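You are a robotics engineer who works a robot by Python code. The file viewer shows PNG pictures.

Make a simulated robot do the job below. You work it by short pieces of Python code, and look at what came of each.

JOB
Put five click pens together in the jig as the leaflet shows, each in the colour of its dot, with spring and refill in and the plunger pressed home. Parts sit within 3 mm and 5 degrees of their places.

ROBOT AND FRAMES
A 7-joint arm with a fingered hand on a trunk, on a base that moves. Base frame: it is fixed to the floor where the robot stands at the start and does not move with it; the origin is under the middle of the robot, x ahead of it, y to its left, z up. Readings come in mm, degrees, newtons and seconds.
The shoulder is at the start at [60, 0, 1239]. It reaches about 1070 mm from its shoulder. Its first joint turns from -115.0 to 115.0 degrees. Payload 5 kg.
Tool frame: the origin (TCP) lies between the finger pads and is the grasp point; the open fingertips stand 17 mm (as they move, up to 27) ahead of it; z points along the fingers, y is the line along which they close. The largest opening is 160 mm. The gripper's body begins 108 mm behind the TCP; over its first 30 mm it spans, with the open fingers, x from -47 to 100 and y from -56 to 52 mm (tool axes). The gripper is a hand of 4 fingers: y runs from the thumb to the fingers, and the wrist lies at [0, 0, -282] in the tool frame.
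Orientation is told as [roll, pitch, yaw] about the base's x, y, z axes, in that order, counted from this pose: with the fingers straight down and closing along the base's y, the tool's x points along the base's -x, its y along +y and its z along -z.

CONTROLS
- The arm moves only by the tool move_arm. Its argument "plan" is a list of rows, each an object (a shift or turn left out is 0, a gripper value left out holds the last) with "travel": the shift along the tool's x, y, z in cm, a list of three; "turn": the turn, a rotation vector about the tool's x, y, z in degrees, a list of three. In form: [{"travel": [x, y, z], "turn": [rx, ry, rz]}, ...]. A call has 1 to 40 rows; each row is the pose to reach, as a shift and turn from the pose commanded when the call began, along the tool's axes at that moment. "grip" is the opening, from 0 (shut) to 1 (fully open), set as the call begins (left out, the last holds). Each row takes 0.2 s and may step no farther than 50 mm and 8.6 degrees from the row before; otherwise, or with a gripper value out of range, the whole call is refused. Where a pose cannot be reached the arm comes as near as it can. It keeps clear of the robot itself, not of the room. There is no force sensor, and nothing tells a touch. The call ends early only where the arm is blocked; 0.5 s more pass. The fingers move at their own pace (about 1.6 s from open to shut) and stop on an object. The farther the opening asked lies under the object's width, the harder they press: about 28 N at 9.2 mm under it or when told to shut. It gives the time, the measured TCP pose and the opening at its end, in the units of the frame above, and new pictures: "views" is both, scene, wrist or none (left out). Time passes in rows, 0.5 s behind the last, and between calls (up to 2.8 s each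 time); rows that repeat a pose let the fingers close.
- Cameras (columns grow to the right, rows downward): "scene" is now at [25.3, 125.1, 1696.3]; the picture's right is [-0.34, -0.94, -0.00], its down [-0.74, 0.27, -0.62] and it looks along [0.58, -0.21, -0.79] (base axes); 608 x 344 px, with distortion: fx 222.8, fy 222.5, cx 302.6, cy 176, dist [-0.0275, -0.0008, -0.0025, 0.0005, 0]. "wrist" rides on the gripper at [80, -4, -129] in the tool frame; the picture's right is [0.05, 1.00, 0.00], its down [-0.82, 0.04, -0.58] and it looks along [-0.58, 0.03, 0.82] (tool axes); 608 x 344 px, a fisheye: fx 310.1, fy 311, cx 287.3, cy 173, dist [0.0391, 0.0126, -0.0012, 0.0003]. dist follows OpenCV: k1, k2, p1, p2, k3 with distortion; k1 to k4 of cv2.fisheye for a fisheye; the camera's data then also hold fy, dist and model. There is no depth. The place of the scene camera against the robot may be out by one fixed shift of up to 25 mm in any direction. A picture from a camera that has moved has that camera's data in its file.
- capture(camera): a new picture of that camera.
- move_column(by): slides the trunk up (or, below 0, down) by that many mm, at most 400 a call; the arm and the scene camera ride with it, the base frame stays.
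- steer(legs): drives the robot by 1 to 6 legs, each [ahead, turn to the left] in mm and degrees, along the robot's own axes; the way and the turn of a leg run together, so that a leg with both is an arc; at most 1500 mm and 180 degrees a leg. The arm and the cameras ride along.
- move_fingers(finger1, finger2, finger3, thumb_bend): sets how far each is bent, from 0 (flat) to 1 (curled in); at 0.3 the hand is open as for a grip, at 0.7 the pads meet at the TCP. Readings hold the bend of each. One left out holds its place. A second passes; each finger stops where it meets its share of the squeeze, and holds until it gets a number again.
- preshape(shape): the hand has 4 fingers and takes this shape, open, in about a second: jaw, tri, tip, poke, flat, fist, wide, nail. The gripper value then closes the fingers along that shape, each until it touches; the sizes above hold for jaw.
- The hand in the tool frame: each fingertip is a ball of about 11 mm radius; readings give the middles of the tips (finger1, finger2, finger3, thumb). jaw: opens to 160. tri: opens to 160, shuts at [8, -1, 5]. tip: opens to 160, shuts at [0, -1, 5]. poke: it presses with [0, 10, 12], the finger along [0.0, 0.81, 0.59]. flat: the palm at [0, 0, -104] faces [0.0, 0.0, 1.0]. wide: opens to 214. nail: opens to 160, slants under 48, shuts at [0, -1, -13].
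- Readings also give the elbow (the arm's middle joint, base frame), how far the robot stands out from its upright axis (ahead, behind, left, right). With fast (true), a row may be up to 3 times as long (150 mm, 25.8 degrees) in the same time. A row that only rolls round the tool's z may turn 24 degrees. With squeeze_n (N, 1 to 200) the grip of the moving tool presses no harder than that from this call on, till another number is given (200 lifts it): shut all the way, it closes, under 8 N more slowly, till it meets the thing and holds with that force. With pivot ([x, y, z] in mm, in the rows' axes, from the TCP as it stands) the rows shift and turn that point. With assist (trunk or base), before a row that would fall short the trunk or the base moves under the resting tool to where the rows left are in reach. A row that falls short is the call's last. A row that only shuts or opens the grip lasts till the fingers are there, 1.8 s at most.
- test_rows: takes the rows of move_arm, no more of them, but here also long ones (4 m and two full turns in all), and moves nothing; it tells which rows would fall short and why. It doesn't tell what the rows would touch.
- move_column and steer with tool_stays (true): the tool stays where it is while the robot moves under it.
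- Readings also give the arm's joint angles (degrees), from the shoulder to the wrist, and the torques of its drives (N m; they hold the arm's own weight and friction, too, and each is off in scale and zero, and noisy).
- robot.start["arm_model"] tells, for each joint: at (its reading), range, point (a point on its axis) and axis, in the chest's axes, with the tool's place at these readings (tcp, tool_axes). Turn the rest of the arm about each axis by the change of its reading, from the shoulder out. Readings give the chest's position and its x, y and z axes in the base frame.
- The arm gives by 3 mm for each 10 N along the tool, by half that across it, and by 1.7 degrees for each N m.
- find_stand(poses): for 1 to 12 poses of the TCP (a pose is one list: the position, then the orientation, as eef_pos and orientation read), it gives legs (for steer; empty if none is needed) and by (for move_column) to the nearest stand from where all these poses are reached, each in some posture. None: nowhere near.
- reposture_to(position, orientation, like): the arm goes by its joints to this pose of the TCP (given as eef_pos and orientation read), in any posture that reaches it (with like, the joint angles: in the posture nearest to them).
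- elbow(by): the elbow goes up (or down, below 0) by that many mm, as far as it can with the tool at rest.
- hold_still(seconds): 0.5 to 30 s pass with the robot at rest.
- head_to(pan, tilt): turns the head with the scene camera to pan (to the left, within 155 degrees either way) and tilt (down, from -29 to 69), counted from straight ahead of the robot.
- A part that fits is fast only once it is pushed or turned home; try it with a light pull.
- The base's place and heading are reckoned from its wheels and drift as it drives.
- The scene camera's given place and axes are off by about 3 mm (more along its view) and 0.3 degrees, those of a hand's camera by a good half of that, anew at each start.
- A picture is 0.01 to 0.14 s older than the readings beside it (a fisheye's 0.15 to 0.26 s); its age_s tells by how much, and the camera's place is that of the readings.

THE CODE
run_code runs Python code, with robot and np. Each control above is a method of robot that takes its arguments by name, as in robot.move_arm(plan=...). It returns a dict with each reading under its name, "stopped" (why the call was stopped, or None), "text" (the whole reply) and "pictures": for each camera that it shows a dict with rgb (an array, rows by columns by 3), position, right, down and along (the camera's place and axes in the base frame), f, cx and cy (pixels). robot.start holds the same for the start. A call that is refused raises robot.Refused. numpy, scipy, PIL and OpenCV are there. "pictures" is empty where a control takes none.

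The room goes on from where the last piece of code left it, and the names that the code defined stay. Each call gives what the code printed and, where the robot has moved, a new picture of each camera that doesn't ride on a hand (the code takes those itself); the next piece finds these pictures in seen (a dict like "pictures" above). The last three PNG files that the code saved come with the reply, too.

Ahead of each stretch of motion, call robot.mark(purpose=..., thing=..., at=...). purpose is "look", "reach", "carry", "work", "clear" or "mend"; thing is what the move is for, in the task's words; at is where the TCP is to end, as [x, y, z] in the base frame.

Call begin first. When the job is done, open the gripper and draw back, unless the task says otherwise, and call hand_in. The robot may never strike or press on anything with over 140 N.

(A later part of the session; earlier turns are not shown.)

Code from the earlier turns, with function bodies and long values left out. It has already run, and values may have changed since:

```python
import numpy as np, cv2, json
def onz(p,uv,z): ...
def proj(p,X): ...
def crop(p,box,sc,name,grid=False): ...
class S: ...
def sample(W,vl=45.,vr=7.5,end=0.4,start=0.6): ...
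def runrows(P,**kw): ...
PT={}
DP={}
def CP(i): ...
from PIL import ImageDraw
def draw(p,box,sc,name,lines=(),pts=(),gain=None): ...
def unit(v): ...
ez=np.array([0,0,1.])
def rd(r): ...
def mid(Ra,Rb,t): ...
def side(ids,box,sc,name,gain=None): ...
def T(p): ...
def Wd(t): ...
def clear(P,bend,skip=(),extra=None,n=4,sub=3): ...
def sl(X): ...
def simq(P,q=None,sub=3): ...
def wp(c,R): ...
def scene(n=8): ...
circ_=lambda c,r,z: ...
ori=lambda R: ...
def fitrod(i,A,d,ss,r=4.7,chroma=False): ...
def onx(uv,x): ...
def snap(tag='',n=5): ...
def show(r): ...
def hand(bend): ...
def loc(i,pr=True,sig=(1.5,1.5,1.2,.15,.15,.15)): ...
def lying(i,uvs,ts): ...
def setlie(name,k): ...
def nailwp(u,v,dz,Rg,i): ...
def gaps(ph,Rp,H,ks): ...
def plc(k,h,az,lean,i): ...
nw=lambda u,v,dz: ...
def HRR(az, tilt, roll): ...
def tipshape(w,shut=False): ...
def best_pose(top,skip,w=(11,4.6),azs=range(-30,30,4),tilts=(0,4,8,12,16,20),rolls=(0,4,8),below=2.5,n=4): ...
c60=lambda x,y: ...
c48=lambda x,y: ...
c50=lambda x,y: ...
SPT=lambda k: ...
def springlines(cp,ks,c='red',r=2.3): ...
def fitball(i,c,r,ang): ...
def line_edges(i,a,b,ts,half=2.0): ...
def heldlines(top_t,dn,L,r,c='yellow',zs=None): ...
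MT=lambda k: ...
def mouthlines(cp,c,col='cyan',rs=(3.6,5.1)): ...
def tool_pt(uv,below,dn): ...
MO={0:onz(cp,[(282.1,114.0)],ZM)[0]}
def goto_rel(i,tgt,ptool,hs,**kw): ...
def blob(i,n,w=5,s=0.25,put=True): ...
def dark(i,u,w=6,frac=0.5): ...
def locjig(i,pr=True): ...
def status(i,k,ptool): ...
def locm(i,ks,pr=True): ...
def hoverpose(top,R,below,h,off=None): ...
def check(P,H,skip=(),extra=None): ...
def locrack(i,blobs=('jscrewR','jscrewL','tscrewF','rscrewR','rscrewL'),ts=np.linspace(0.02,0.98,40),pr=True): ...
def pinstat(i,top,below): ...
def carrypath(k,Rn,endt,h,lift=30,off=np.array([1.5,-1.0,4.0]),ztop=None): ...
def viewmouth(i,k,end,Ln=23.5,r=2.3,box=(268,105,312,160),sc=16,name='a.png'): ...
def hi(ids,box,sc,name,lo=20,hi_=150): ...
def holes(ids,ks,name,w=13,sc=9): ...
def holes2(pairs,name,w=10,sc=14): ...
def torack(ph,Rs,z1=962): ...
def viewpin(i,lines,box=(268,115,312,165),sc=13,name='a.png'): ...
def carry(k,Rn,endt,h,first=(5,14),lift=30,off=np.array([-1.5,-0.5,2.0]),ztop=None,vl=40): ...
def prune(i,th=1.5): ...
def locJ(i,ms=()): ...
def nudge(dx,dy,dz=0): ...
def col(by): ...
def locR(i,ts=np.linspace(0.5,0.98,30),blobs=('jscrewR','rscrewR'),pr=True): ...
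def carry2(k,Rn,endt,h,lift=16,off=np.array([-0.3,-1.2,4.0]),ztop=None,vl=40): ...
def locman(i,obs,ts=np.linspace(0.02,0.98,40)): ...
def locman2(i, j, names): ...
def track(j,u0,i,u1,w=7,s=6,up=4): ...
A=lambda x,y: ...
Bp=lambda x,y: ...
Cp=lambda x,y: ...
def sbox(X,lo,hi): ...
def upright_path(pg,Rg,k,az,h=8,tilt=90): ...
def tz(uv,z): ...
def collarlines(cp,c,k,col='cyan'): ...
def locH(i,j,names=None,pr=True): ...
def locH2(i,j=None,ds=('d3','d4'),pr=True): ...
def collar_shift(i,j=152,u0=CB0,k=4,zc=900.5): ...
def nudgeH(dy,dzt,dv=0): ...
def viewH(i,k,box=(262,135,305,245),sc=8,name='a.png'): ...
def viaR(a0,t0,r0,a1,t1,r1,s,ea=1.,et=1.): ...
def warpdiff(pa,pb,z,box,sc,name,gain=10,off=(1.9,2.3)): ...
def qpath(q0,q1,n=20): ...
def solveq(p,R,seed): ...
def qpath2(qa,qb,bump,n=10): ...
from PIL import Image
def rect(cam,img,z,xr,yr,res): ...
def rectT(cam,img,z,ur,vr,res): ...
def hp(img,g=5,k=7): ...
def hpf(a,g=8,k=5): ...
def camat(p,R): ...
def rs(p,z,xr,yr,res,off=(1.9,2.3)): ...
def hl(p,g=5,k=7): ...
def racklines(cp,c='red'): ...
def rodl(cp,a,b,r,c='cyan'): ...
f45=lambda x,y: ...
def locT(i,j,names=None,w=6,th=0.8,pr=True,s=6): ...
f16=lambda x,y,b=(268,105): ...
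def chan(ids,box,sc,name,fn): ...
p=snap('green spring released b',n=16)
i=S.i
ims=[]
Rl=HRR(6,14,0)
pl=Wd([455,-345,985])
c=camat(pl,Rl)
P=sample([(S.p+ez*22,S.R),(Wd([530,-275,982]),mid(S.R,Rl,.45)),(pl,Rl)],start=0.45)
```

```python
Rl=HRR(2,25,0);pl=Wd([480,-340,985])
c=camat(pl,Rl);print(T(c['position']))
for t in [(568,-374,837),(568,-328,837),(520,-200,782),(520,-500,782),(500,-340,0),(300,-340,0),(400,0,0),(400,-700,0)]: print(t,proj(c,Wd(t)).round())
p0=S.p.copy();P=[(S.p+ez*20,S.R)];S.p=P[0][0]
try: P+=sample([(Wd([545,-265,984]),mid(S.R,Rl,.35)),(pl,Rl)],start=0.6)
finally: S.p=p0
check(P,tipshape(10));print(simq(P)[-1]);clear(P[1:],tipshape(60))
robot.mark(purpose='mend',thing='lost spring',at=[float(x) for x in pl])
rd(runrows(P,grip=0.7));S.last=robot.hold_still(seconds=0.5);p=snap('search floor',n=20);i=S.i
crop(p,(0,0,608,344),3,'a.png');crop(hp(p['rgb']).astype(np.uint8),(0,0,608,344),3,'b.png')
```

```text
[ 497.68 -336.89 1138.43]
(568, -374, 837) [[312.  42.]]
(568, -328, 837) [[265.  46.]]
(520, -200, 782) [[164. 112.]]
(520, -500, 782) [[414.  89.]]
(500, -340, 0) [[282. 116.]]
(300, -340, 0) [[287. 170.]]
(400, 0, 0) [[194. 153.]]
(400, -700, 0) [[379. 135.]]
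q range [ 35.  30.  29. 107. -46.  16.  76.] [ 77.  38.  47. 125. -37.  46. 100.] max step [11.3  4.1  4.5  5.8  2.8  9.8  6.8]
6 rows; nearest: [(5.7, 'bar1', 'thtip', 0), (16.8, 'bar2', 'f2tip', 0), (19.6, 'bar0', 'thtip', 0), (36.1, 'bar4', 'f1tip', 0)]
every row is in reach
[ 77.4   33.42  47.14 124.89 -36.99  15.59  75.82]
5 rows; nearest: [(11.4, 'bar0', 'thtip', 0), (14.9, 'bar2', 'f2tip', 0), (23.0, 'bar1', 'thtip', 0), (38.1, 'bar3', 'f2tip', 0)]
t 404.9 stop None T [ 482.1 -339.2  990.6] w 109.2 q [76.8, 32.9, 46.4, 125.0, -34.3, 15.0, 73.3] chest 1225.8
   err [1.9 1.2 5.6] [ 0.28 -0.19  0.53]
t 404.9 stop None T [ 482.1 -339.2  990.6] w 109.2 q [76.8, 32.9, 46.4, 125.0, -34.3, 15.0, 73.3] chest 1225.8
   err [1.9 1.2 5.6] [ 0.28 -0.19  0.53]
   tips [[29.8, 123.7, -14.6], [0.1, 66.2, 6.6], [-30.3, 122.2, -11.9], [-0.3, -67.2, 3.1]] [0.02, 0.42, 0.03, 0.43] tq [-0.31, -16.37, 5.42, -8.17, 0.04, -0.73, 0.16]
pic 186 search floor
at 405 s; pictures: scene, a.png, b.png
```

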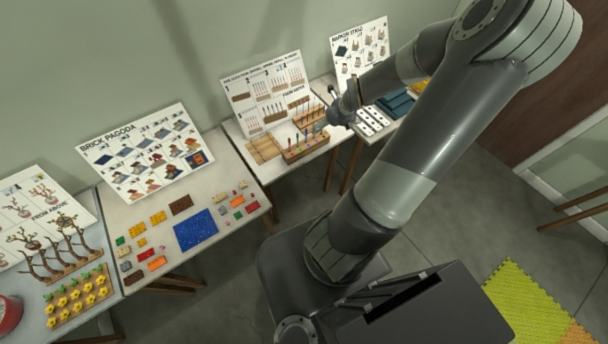

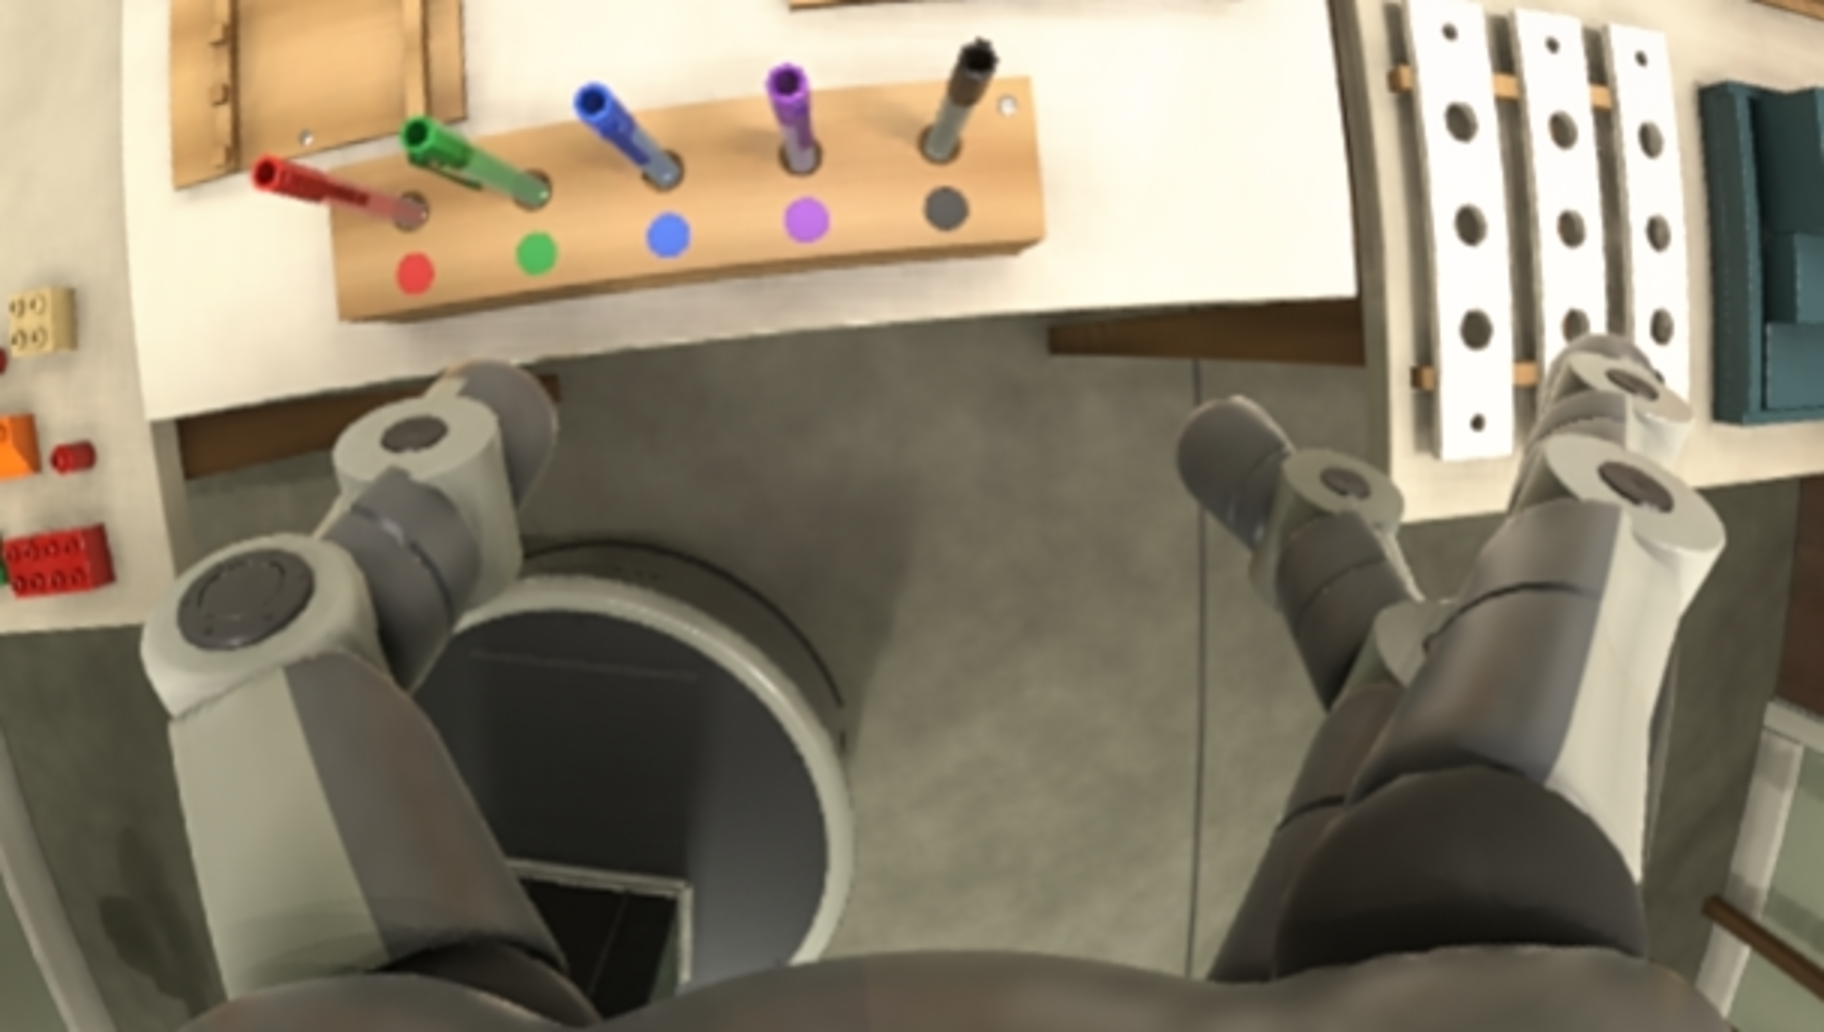

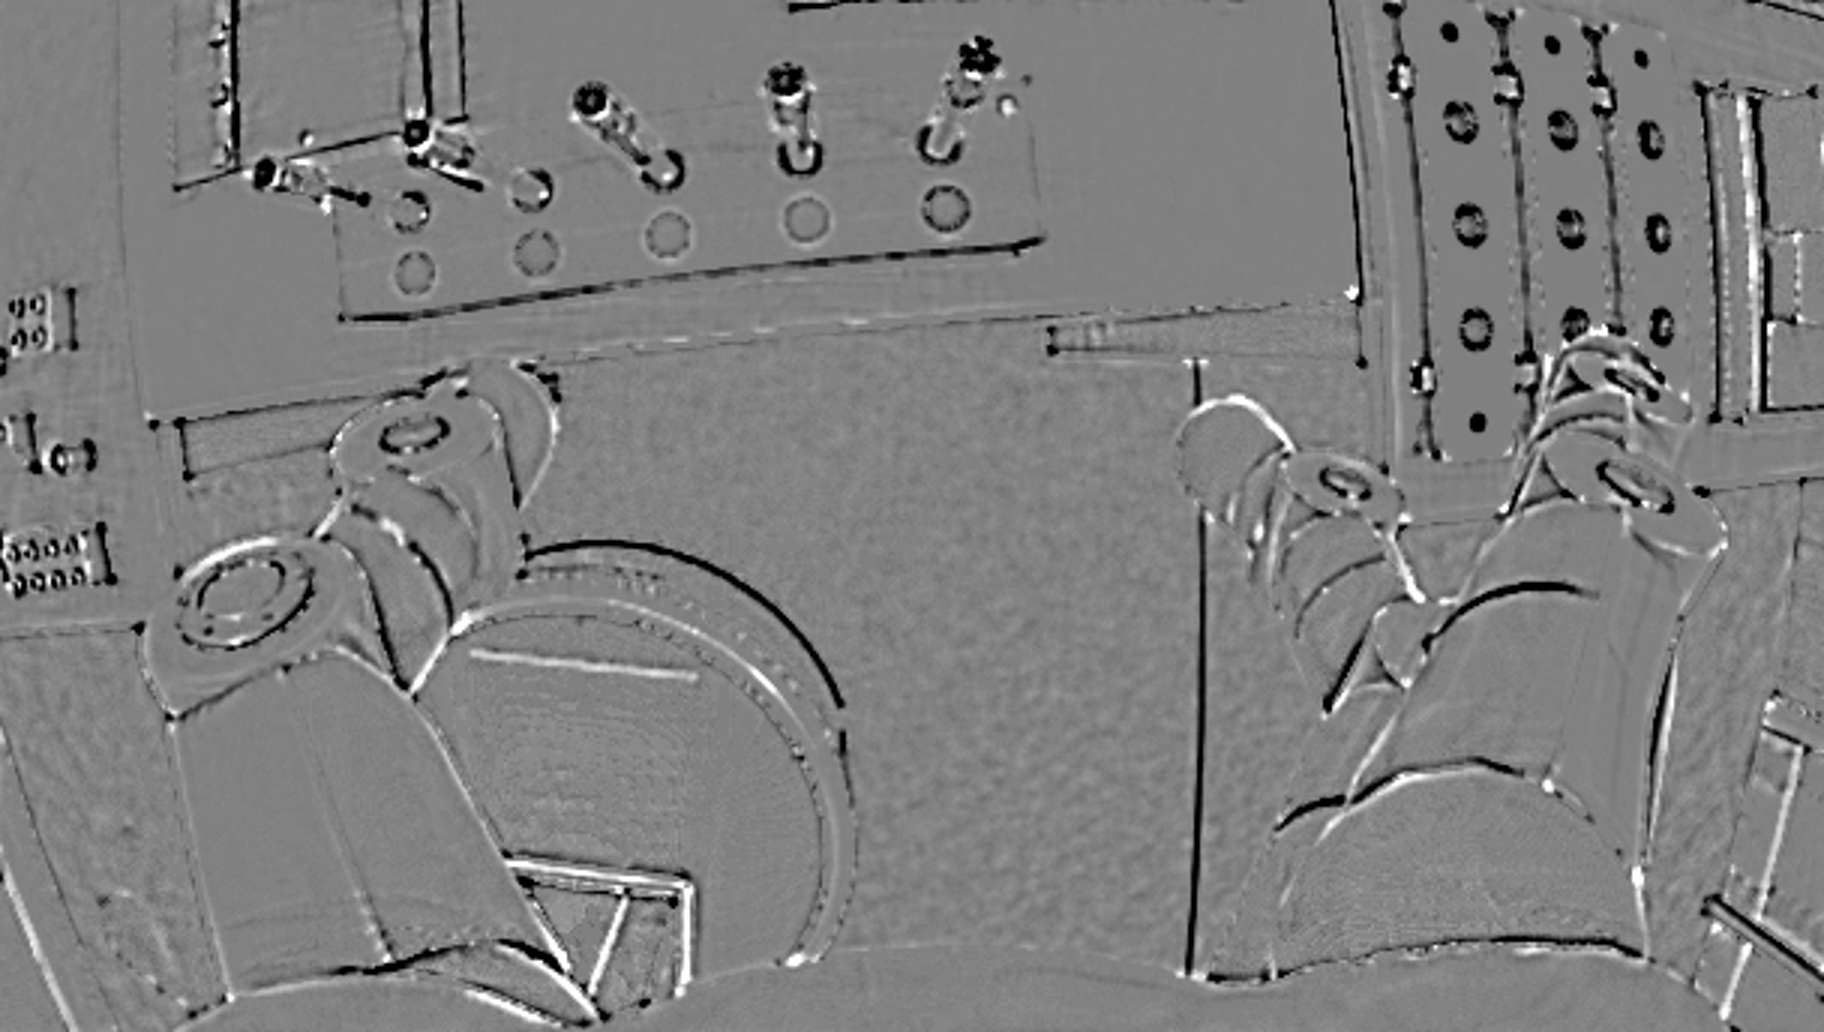

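```python
DP[i]=DP[185].copy();locJ(i)
draw(p,(120,30,340,80),8,'a.png',gain=1.0)
holes2([(i,k) for k in range(5)]+[(138,3),(139,3),(185,3)],'b.png',w=10,sc=18)
a=np.log(p['rgb'].astype(np.float32).mean(2)+6);d=a-cv2.GaussianBlur(a,(0,0),2.5)
crop(np.clip(128+d*128*14,0,255).astype(np.uint8),(170,95,470,325),5.5,'c.png')
```

```text
loc 186 [ 1.13  0.11  1.08  0.01 -0.06  0.15] sd [0.43 0.43 0.5 ] res {'jscrewR': [0.1, -0.1], 'd0': [-0.1, -0.0], 'd1': [0.0, 0.1], 'd2': [0.0, 0.1], 'd3': [0.1, 0.0], 'd4': [-0.1, -0.1]}
at 405 s; pictures: a.png, b.png, c.png
```

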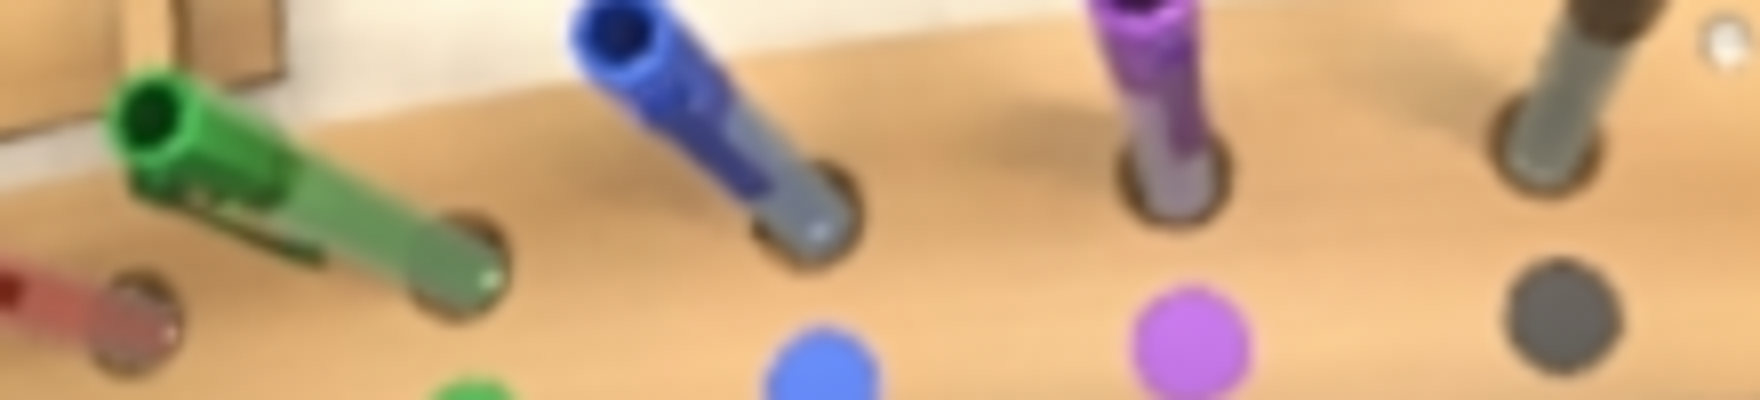

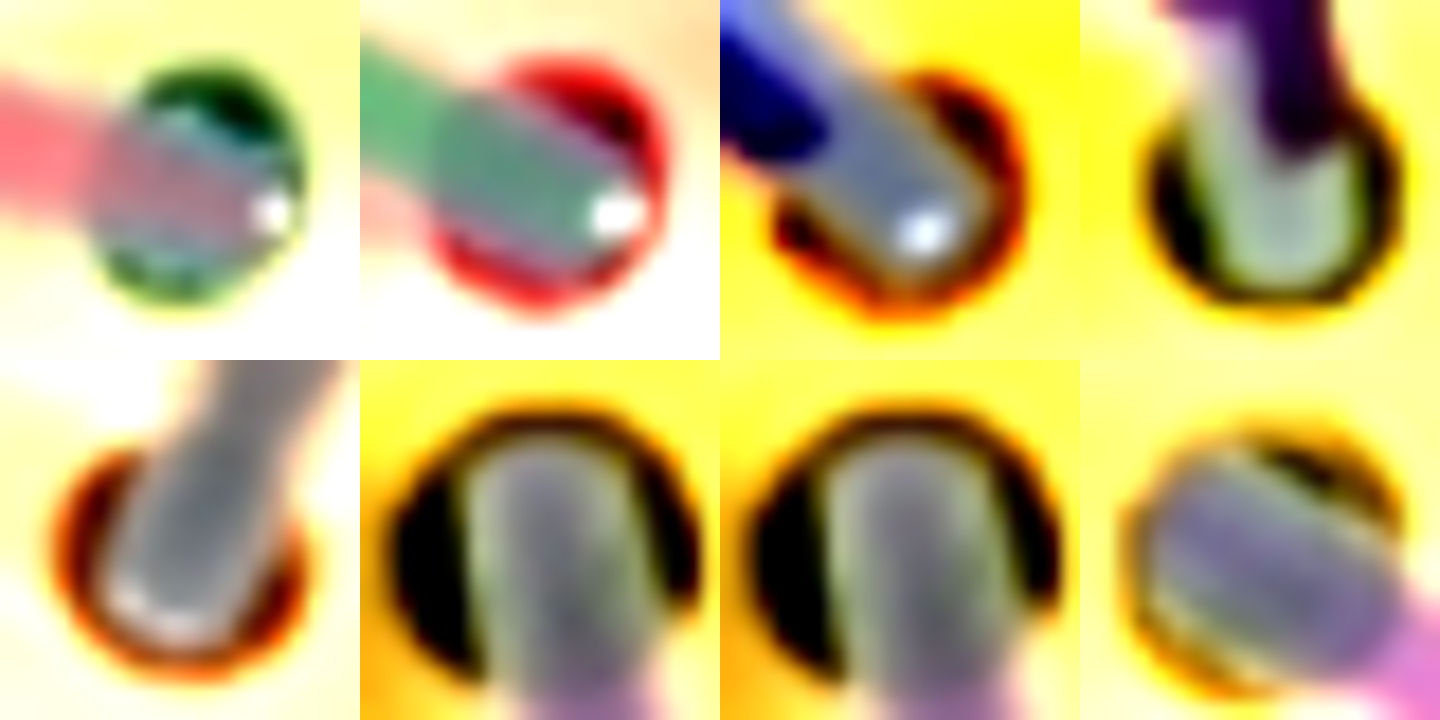

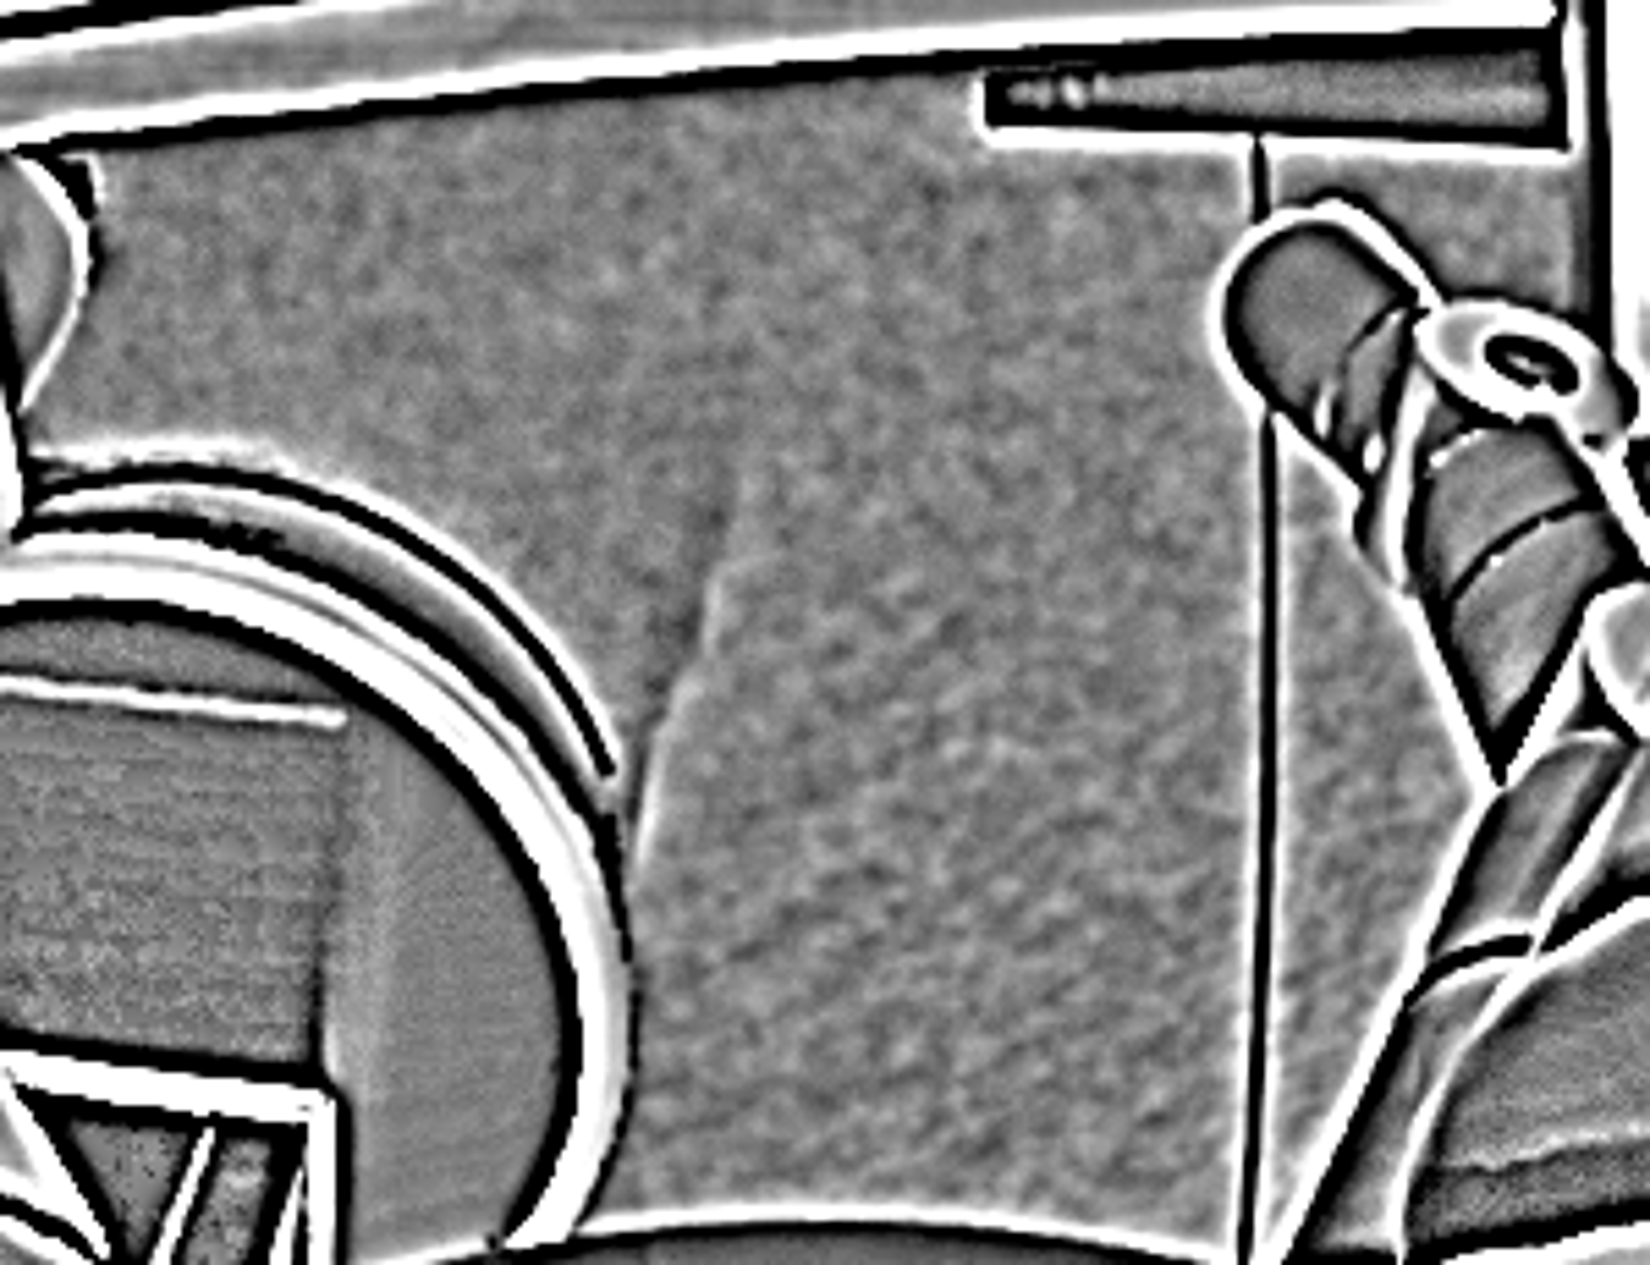

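```python
def holes3(pairs,name,w=10,sc=18,g=3.0,ncol=4):
    o=Image.new('RGB',(2*w*sc*min(ncol,len(pairs)),2*w*sc*((len(pairs)+ncol-1)//ncol)))
    for b,(j,k) in enumerate(pairs):
        u=proj(CP(j),PT['h%d'%k])[0].round().astype(int);a=S.pics[j]['rgb'][u[1]-w:u[1]+w,u[0]-w:u[0]+w].astype(float)
        c=a[w-2:w+3,w-2:w+2].reshape(-1,3).mean(0);a=np.clip((a.mean(2)-c.mean())*g+128,0,255).astype(np.uint8)
        im=Image.fromarray(a).resize((2*w*sc,)*2,Image.BICUBIC).convert('RGB');d=ImageDraw.Draw(im)
        cam=CP(j);ax=unit(MO[k]-(PT['H%d'%k]*[1,1,0]+ez*785));ang=np.degrees(np.arccos(unit(cam['position']-PT['h%d'%k])[2]))
        for z,cc in ((820,'red'),(810,'yellow')):
            uu=(proj(cam,PT['H%d'%k]*[1,1,0]+ez*785+ax*(z-785))[0]-u+w+.5)*sc;d.line([(uu[0]-5,uu[1]),(uu[0]+5,uu[1])],fill=cc);d.line([(uu[0],uu[1]-5),(uu[0],uu[1]+5)],fill=cc)
        d.text((3,3),'%d k%d %.0f'%(j,k,ang),fill='red');o.paste(im,(b%ncol*2*w*sc,b//ncol*2*w*sc))
    o.save(name)
holes3([(186,k) for k in range(5)]+[(185,1),(129,2),(128,2),(138,4),(139,3),(167,4),(185,4)],'a.png',g=5)
side([156,157,158,159],(262,135,312,245),8,'b.png',gain=0.55)
```

```text
at 405 s; pictures: a.png, b.png
```

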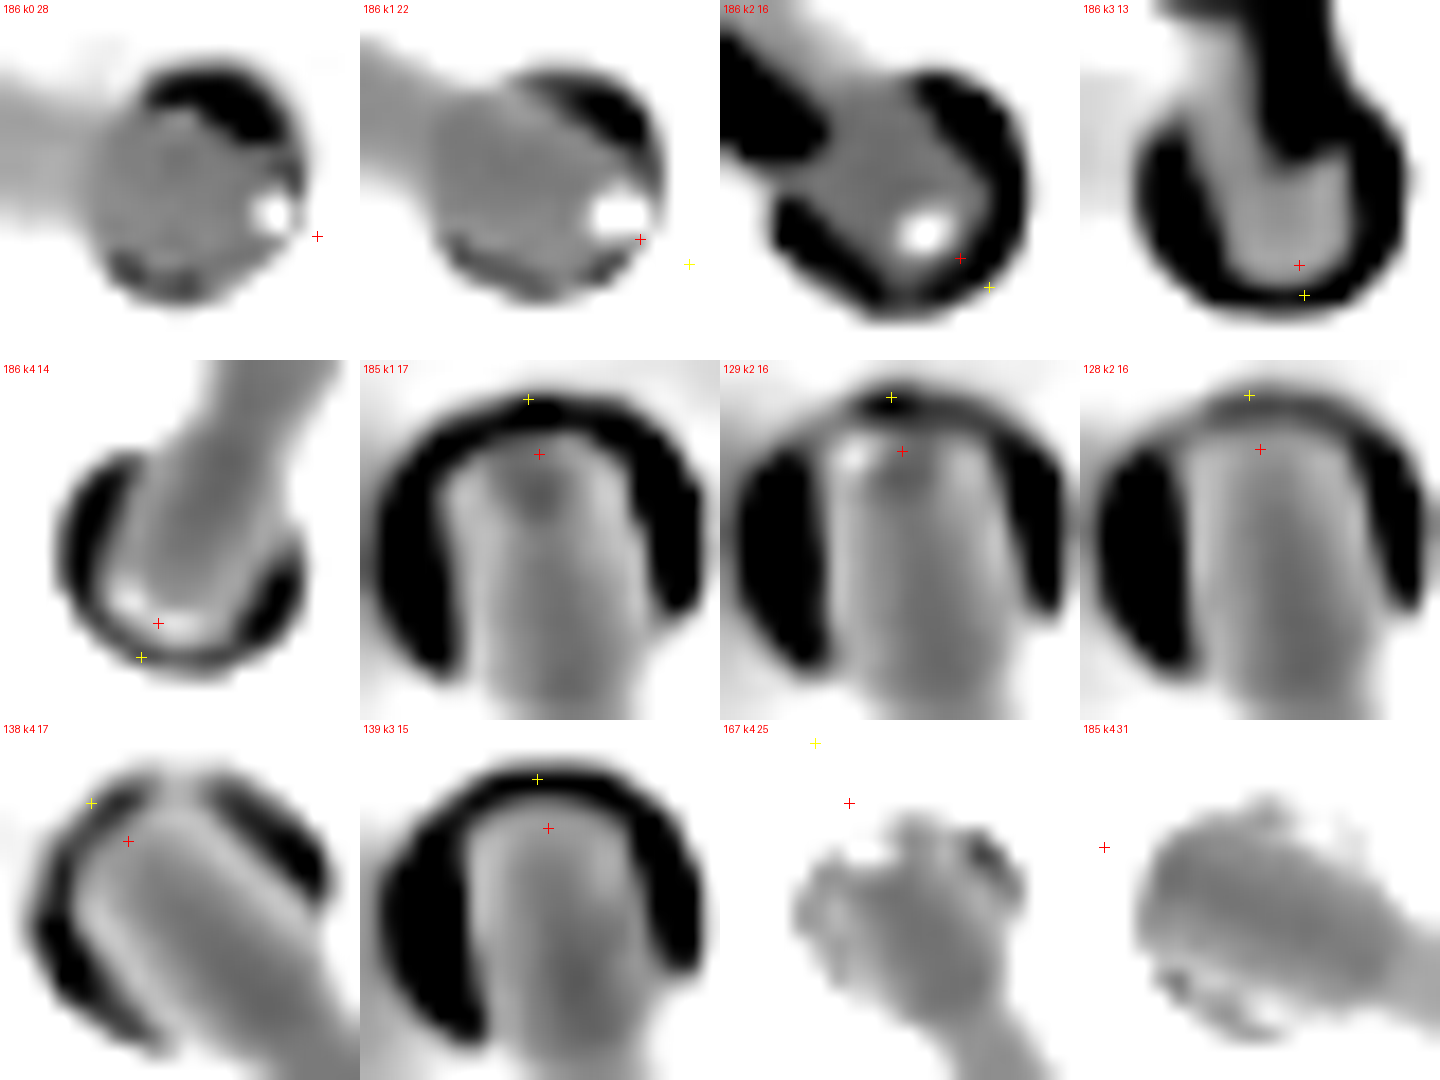

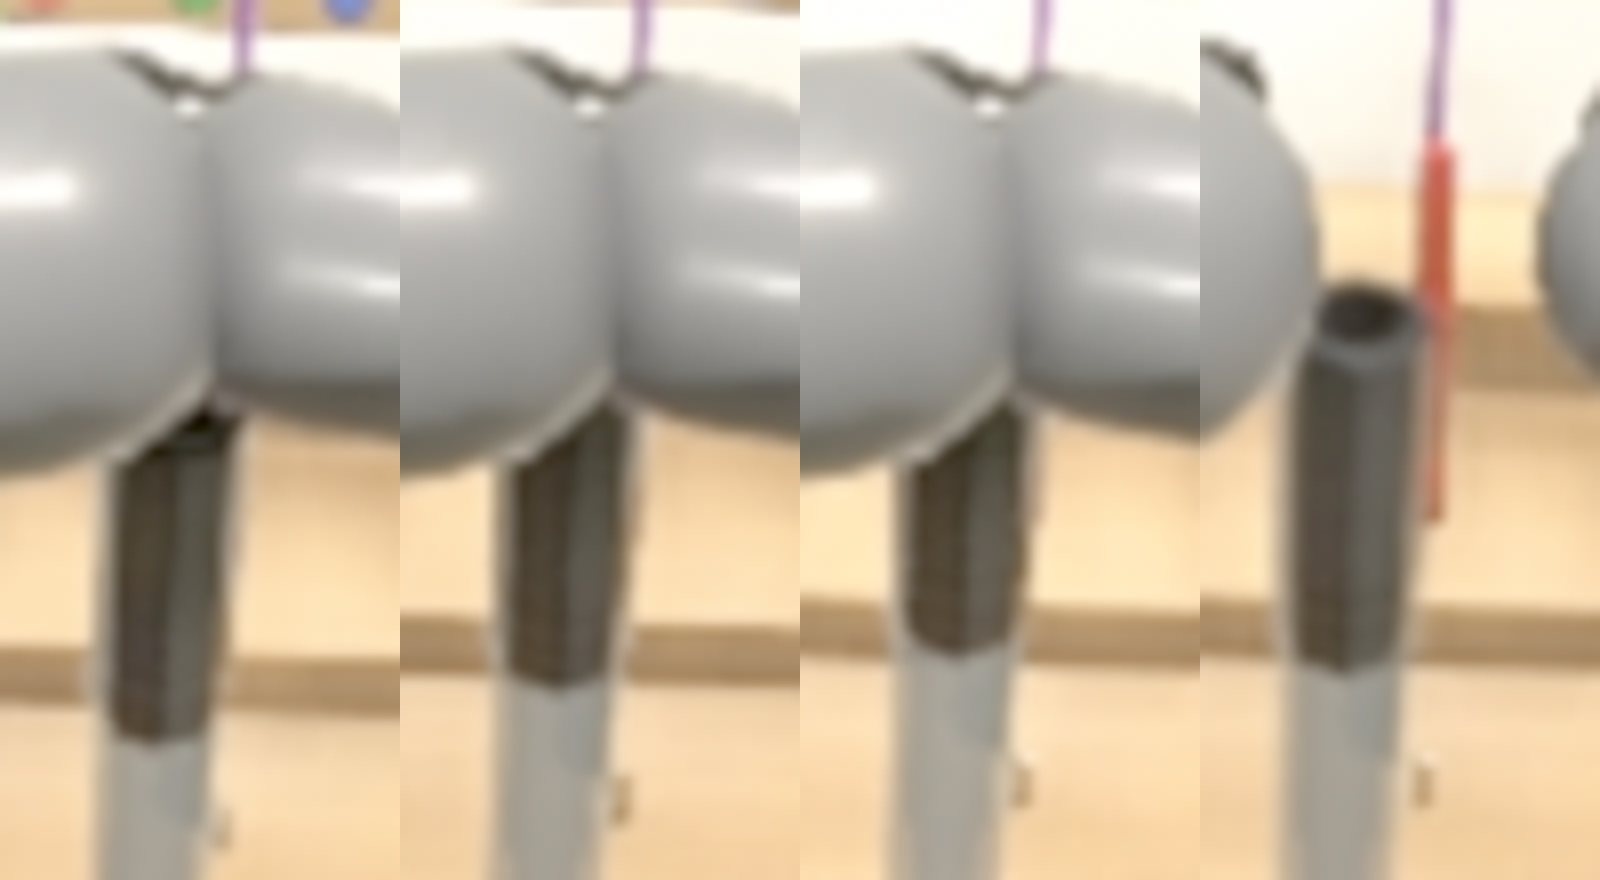

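```python
def hp2(img,g=10,s=2.0):
    a=np.log(np.asarray(img,np.float32).mean(2)+6);d=a-cv2.medianBlur(a,5);return np.clip(128+d*128*g,0,255).astype(np.uint8)
crop(hp2(S.pics[168]['rgb']),(130,55,480,260),5,'a.png')
crop(hp2(S.pics[167]['rgb']),(0,0,380,170),4.7,'b.png')
ps7=scene(40);crop(ps7,(205,85,405,200),9,'c.png')
```

```text
at 405 s; pictures: a.png, b.png, c.png
```

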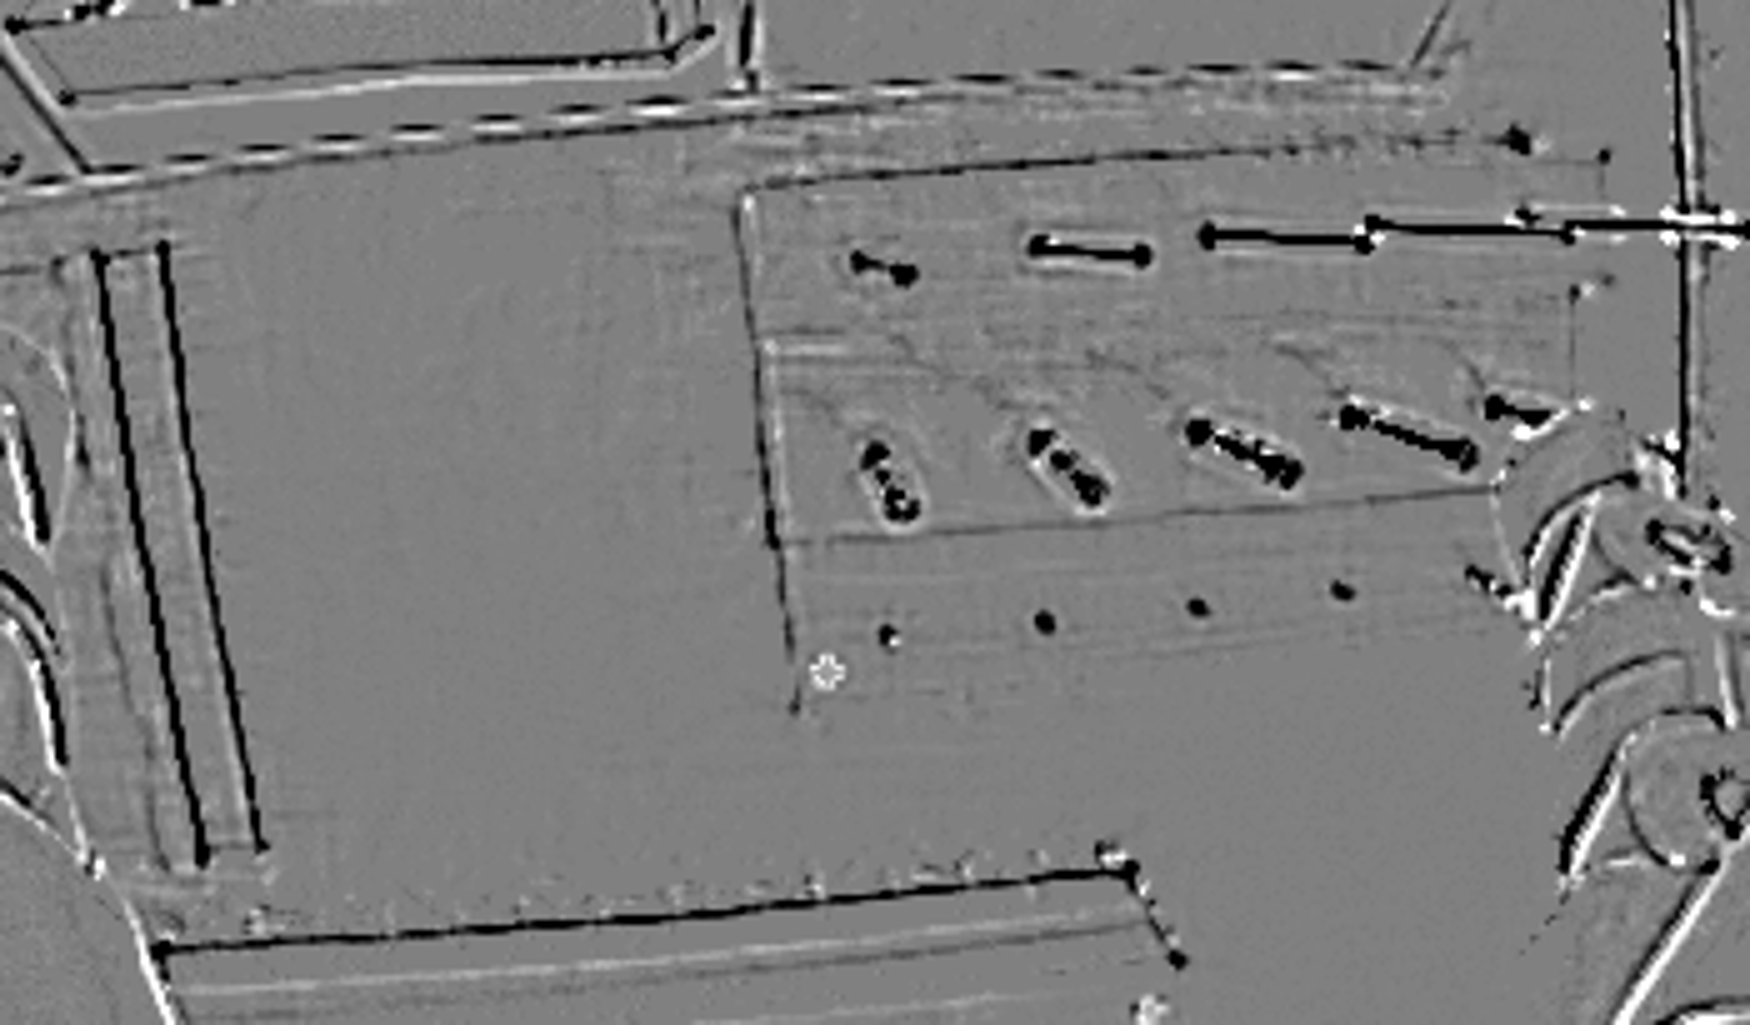

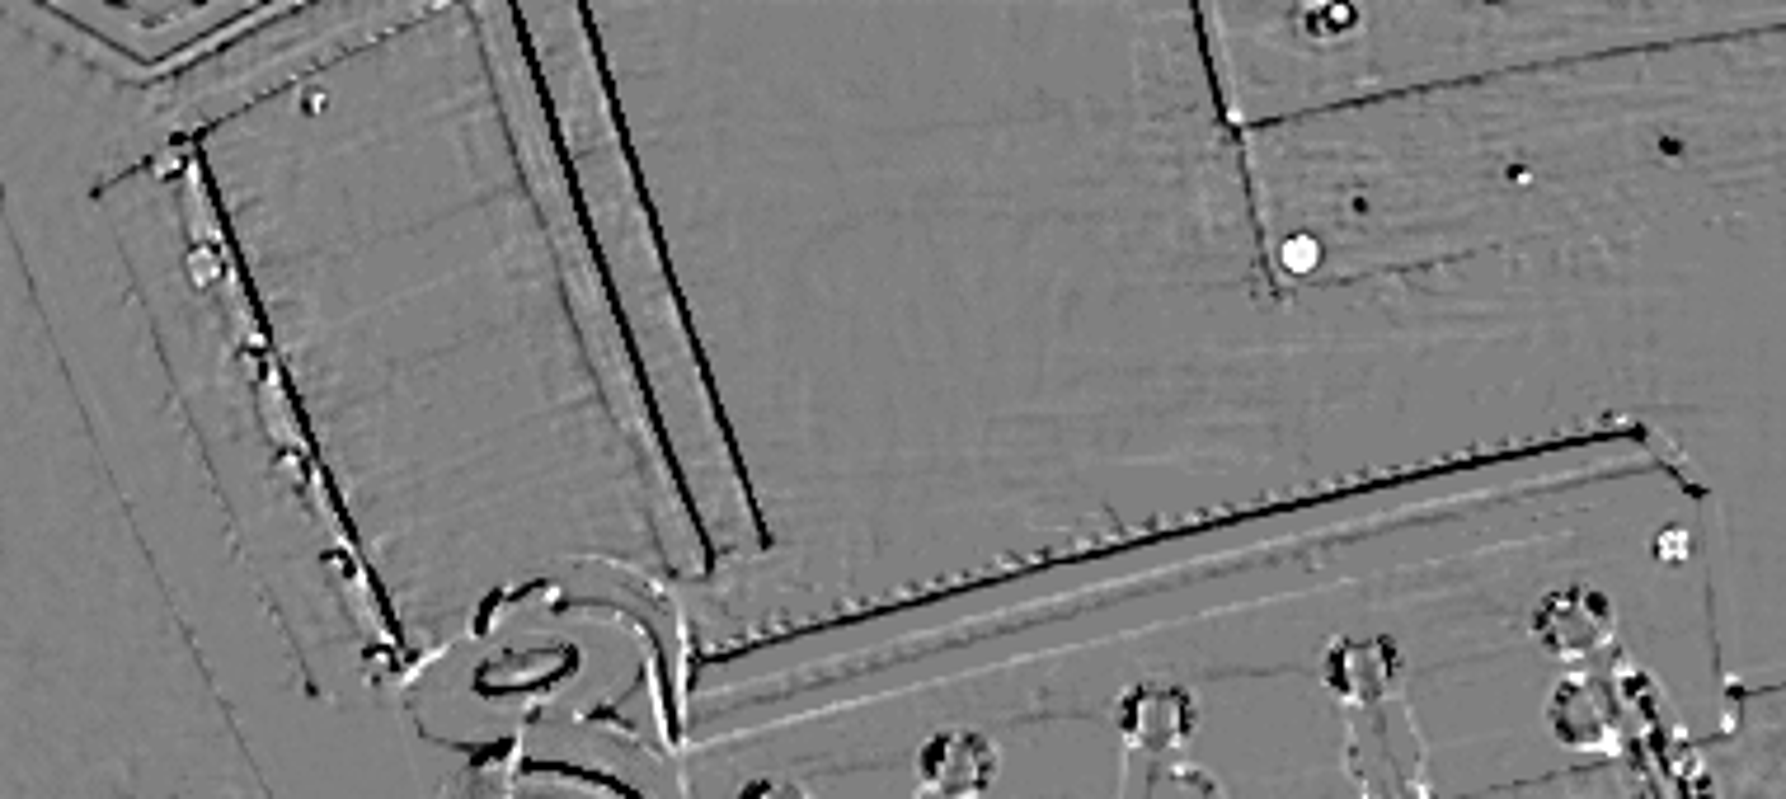

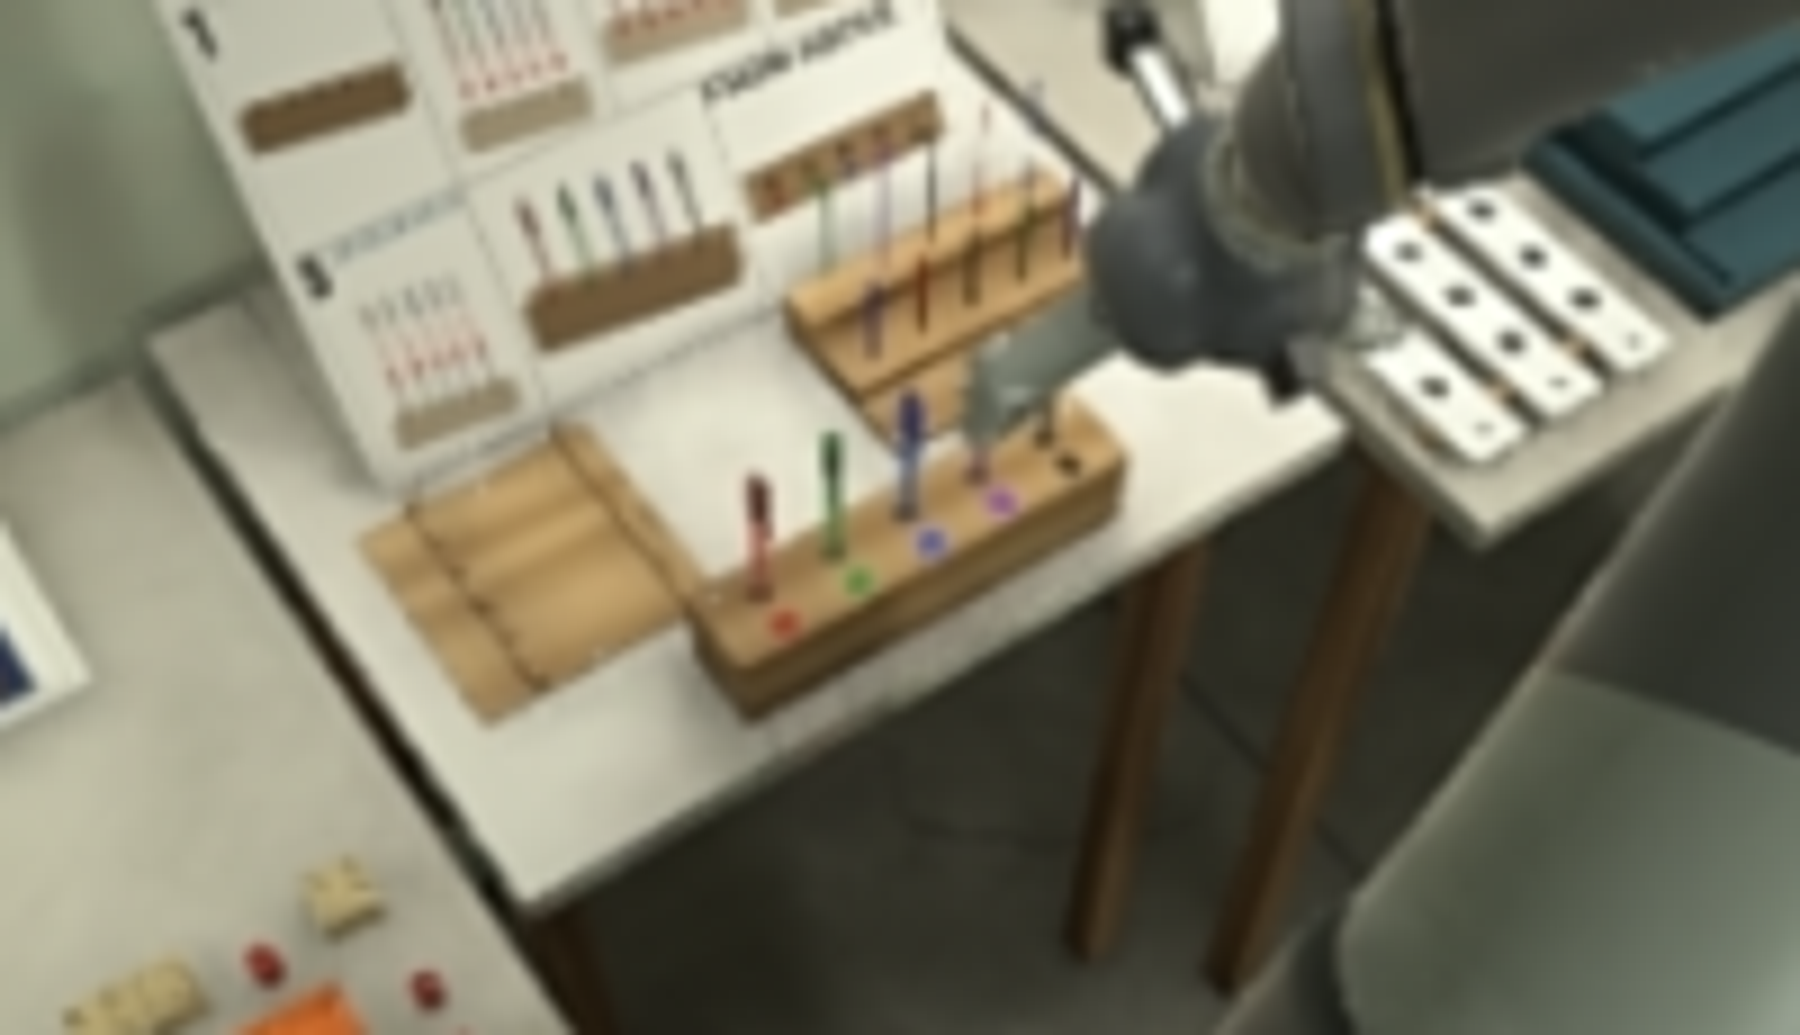

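```python
ps7=scene(80)
box=(240,140,400,240)
crop((np.clip(ps7['avg']/95.,0,1)**0.8*255).astype(np.uint8),box,11,'a.png')
crop(hp2(ps7['avg'],g=12),box,11,'b.png')
crop(hp2(ps7['avg'],g=10),(0,100,608,344),3,'c.png')
```

```text
at 405 s; pictures: a.png, b.png, c.png
```

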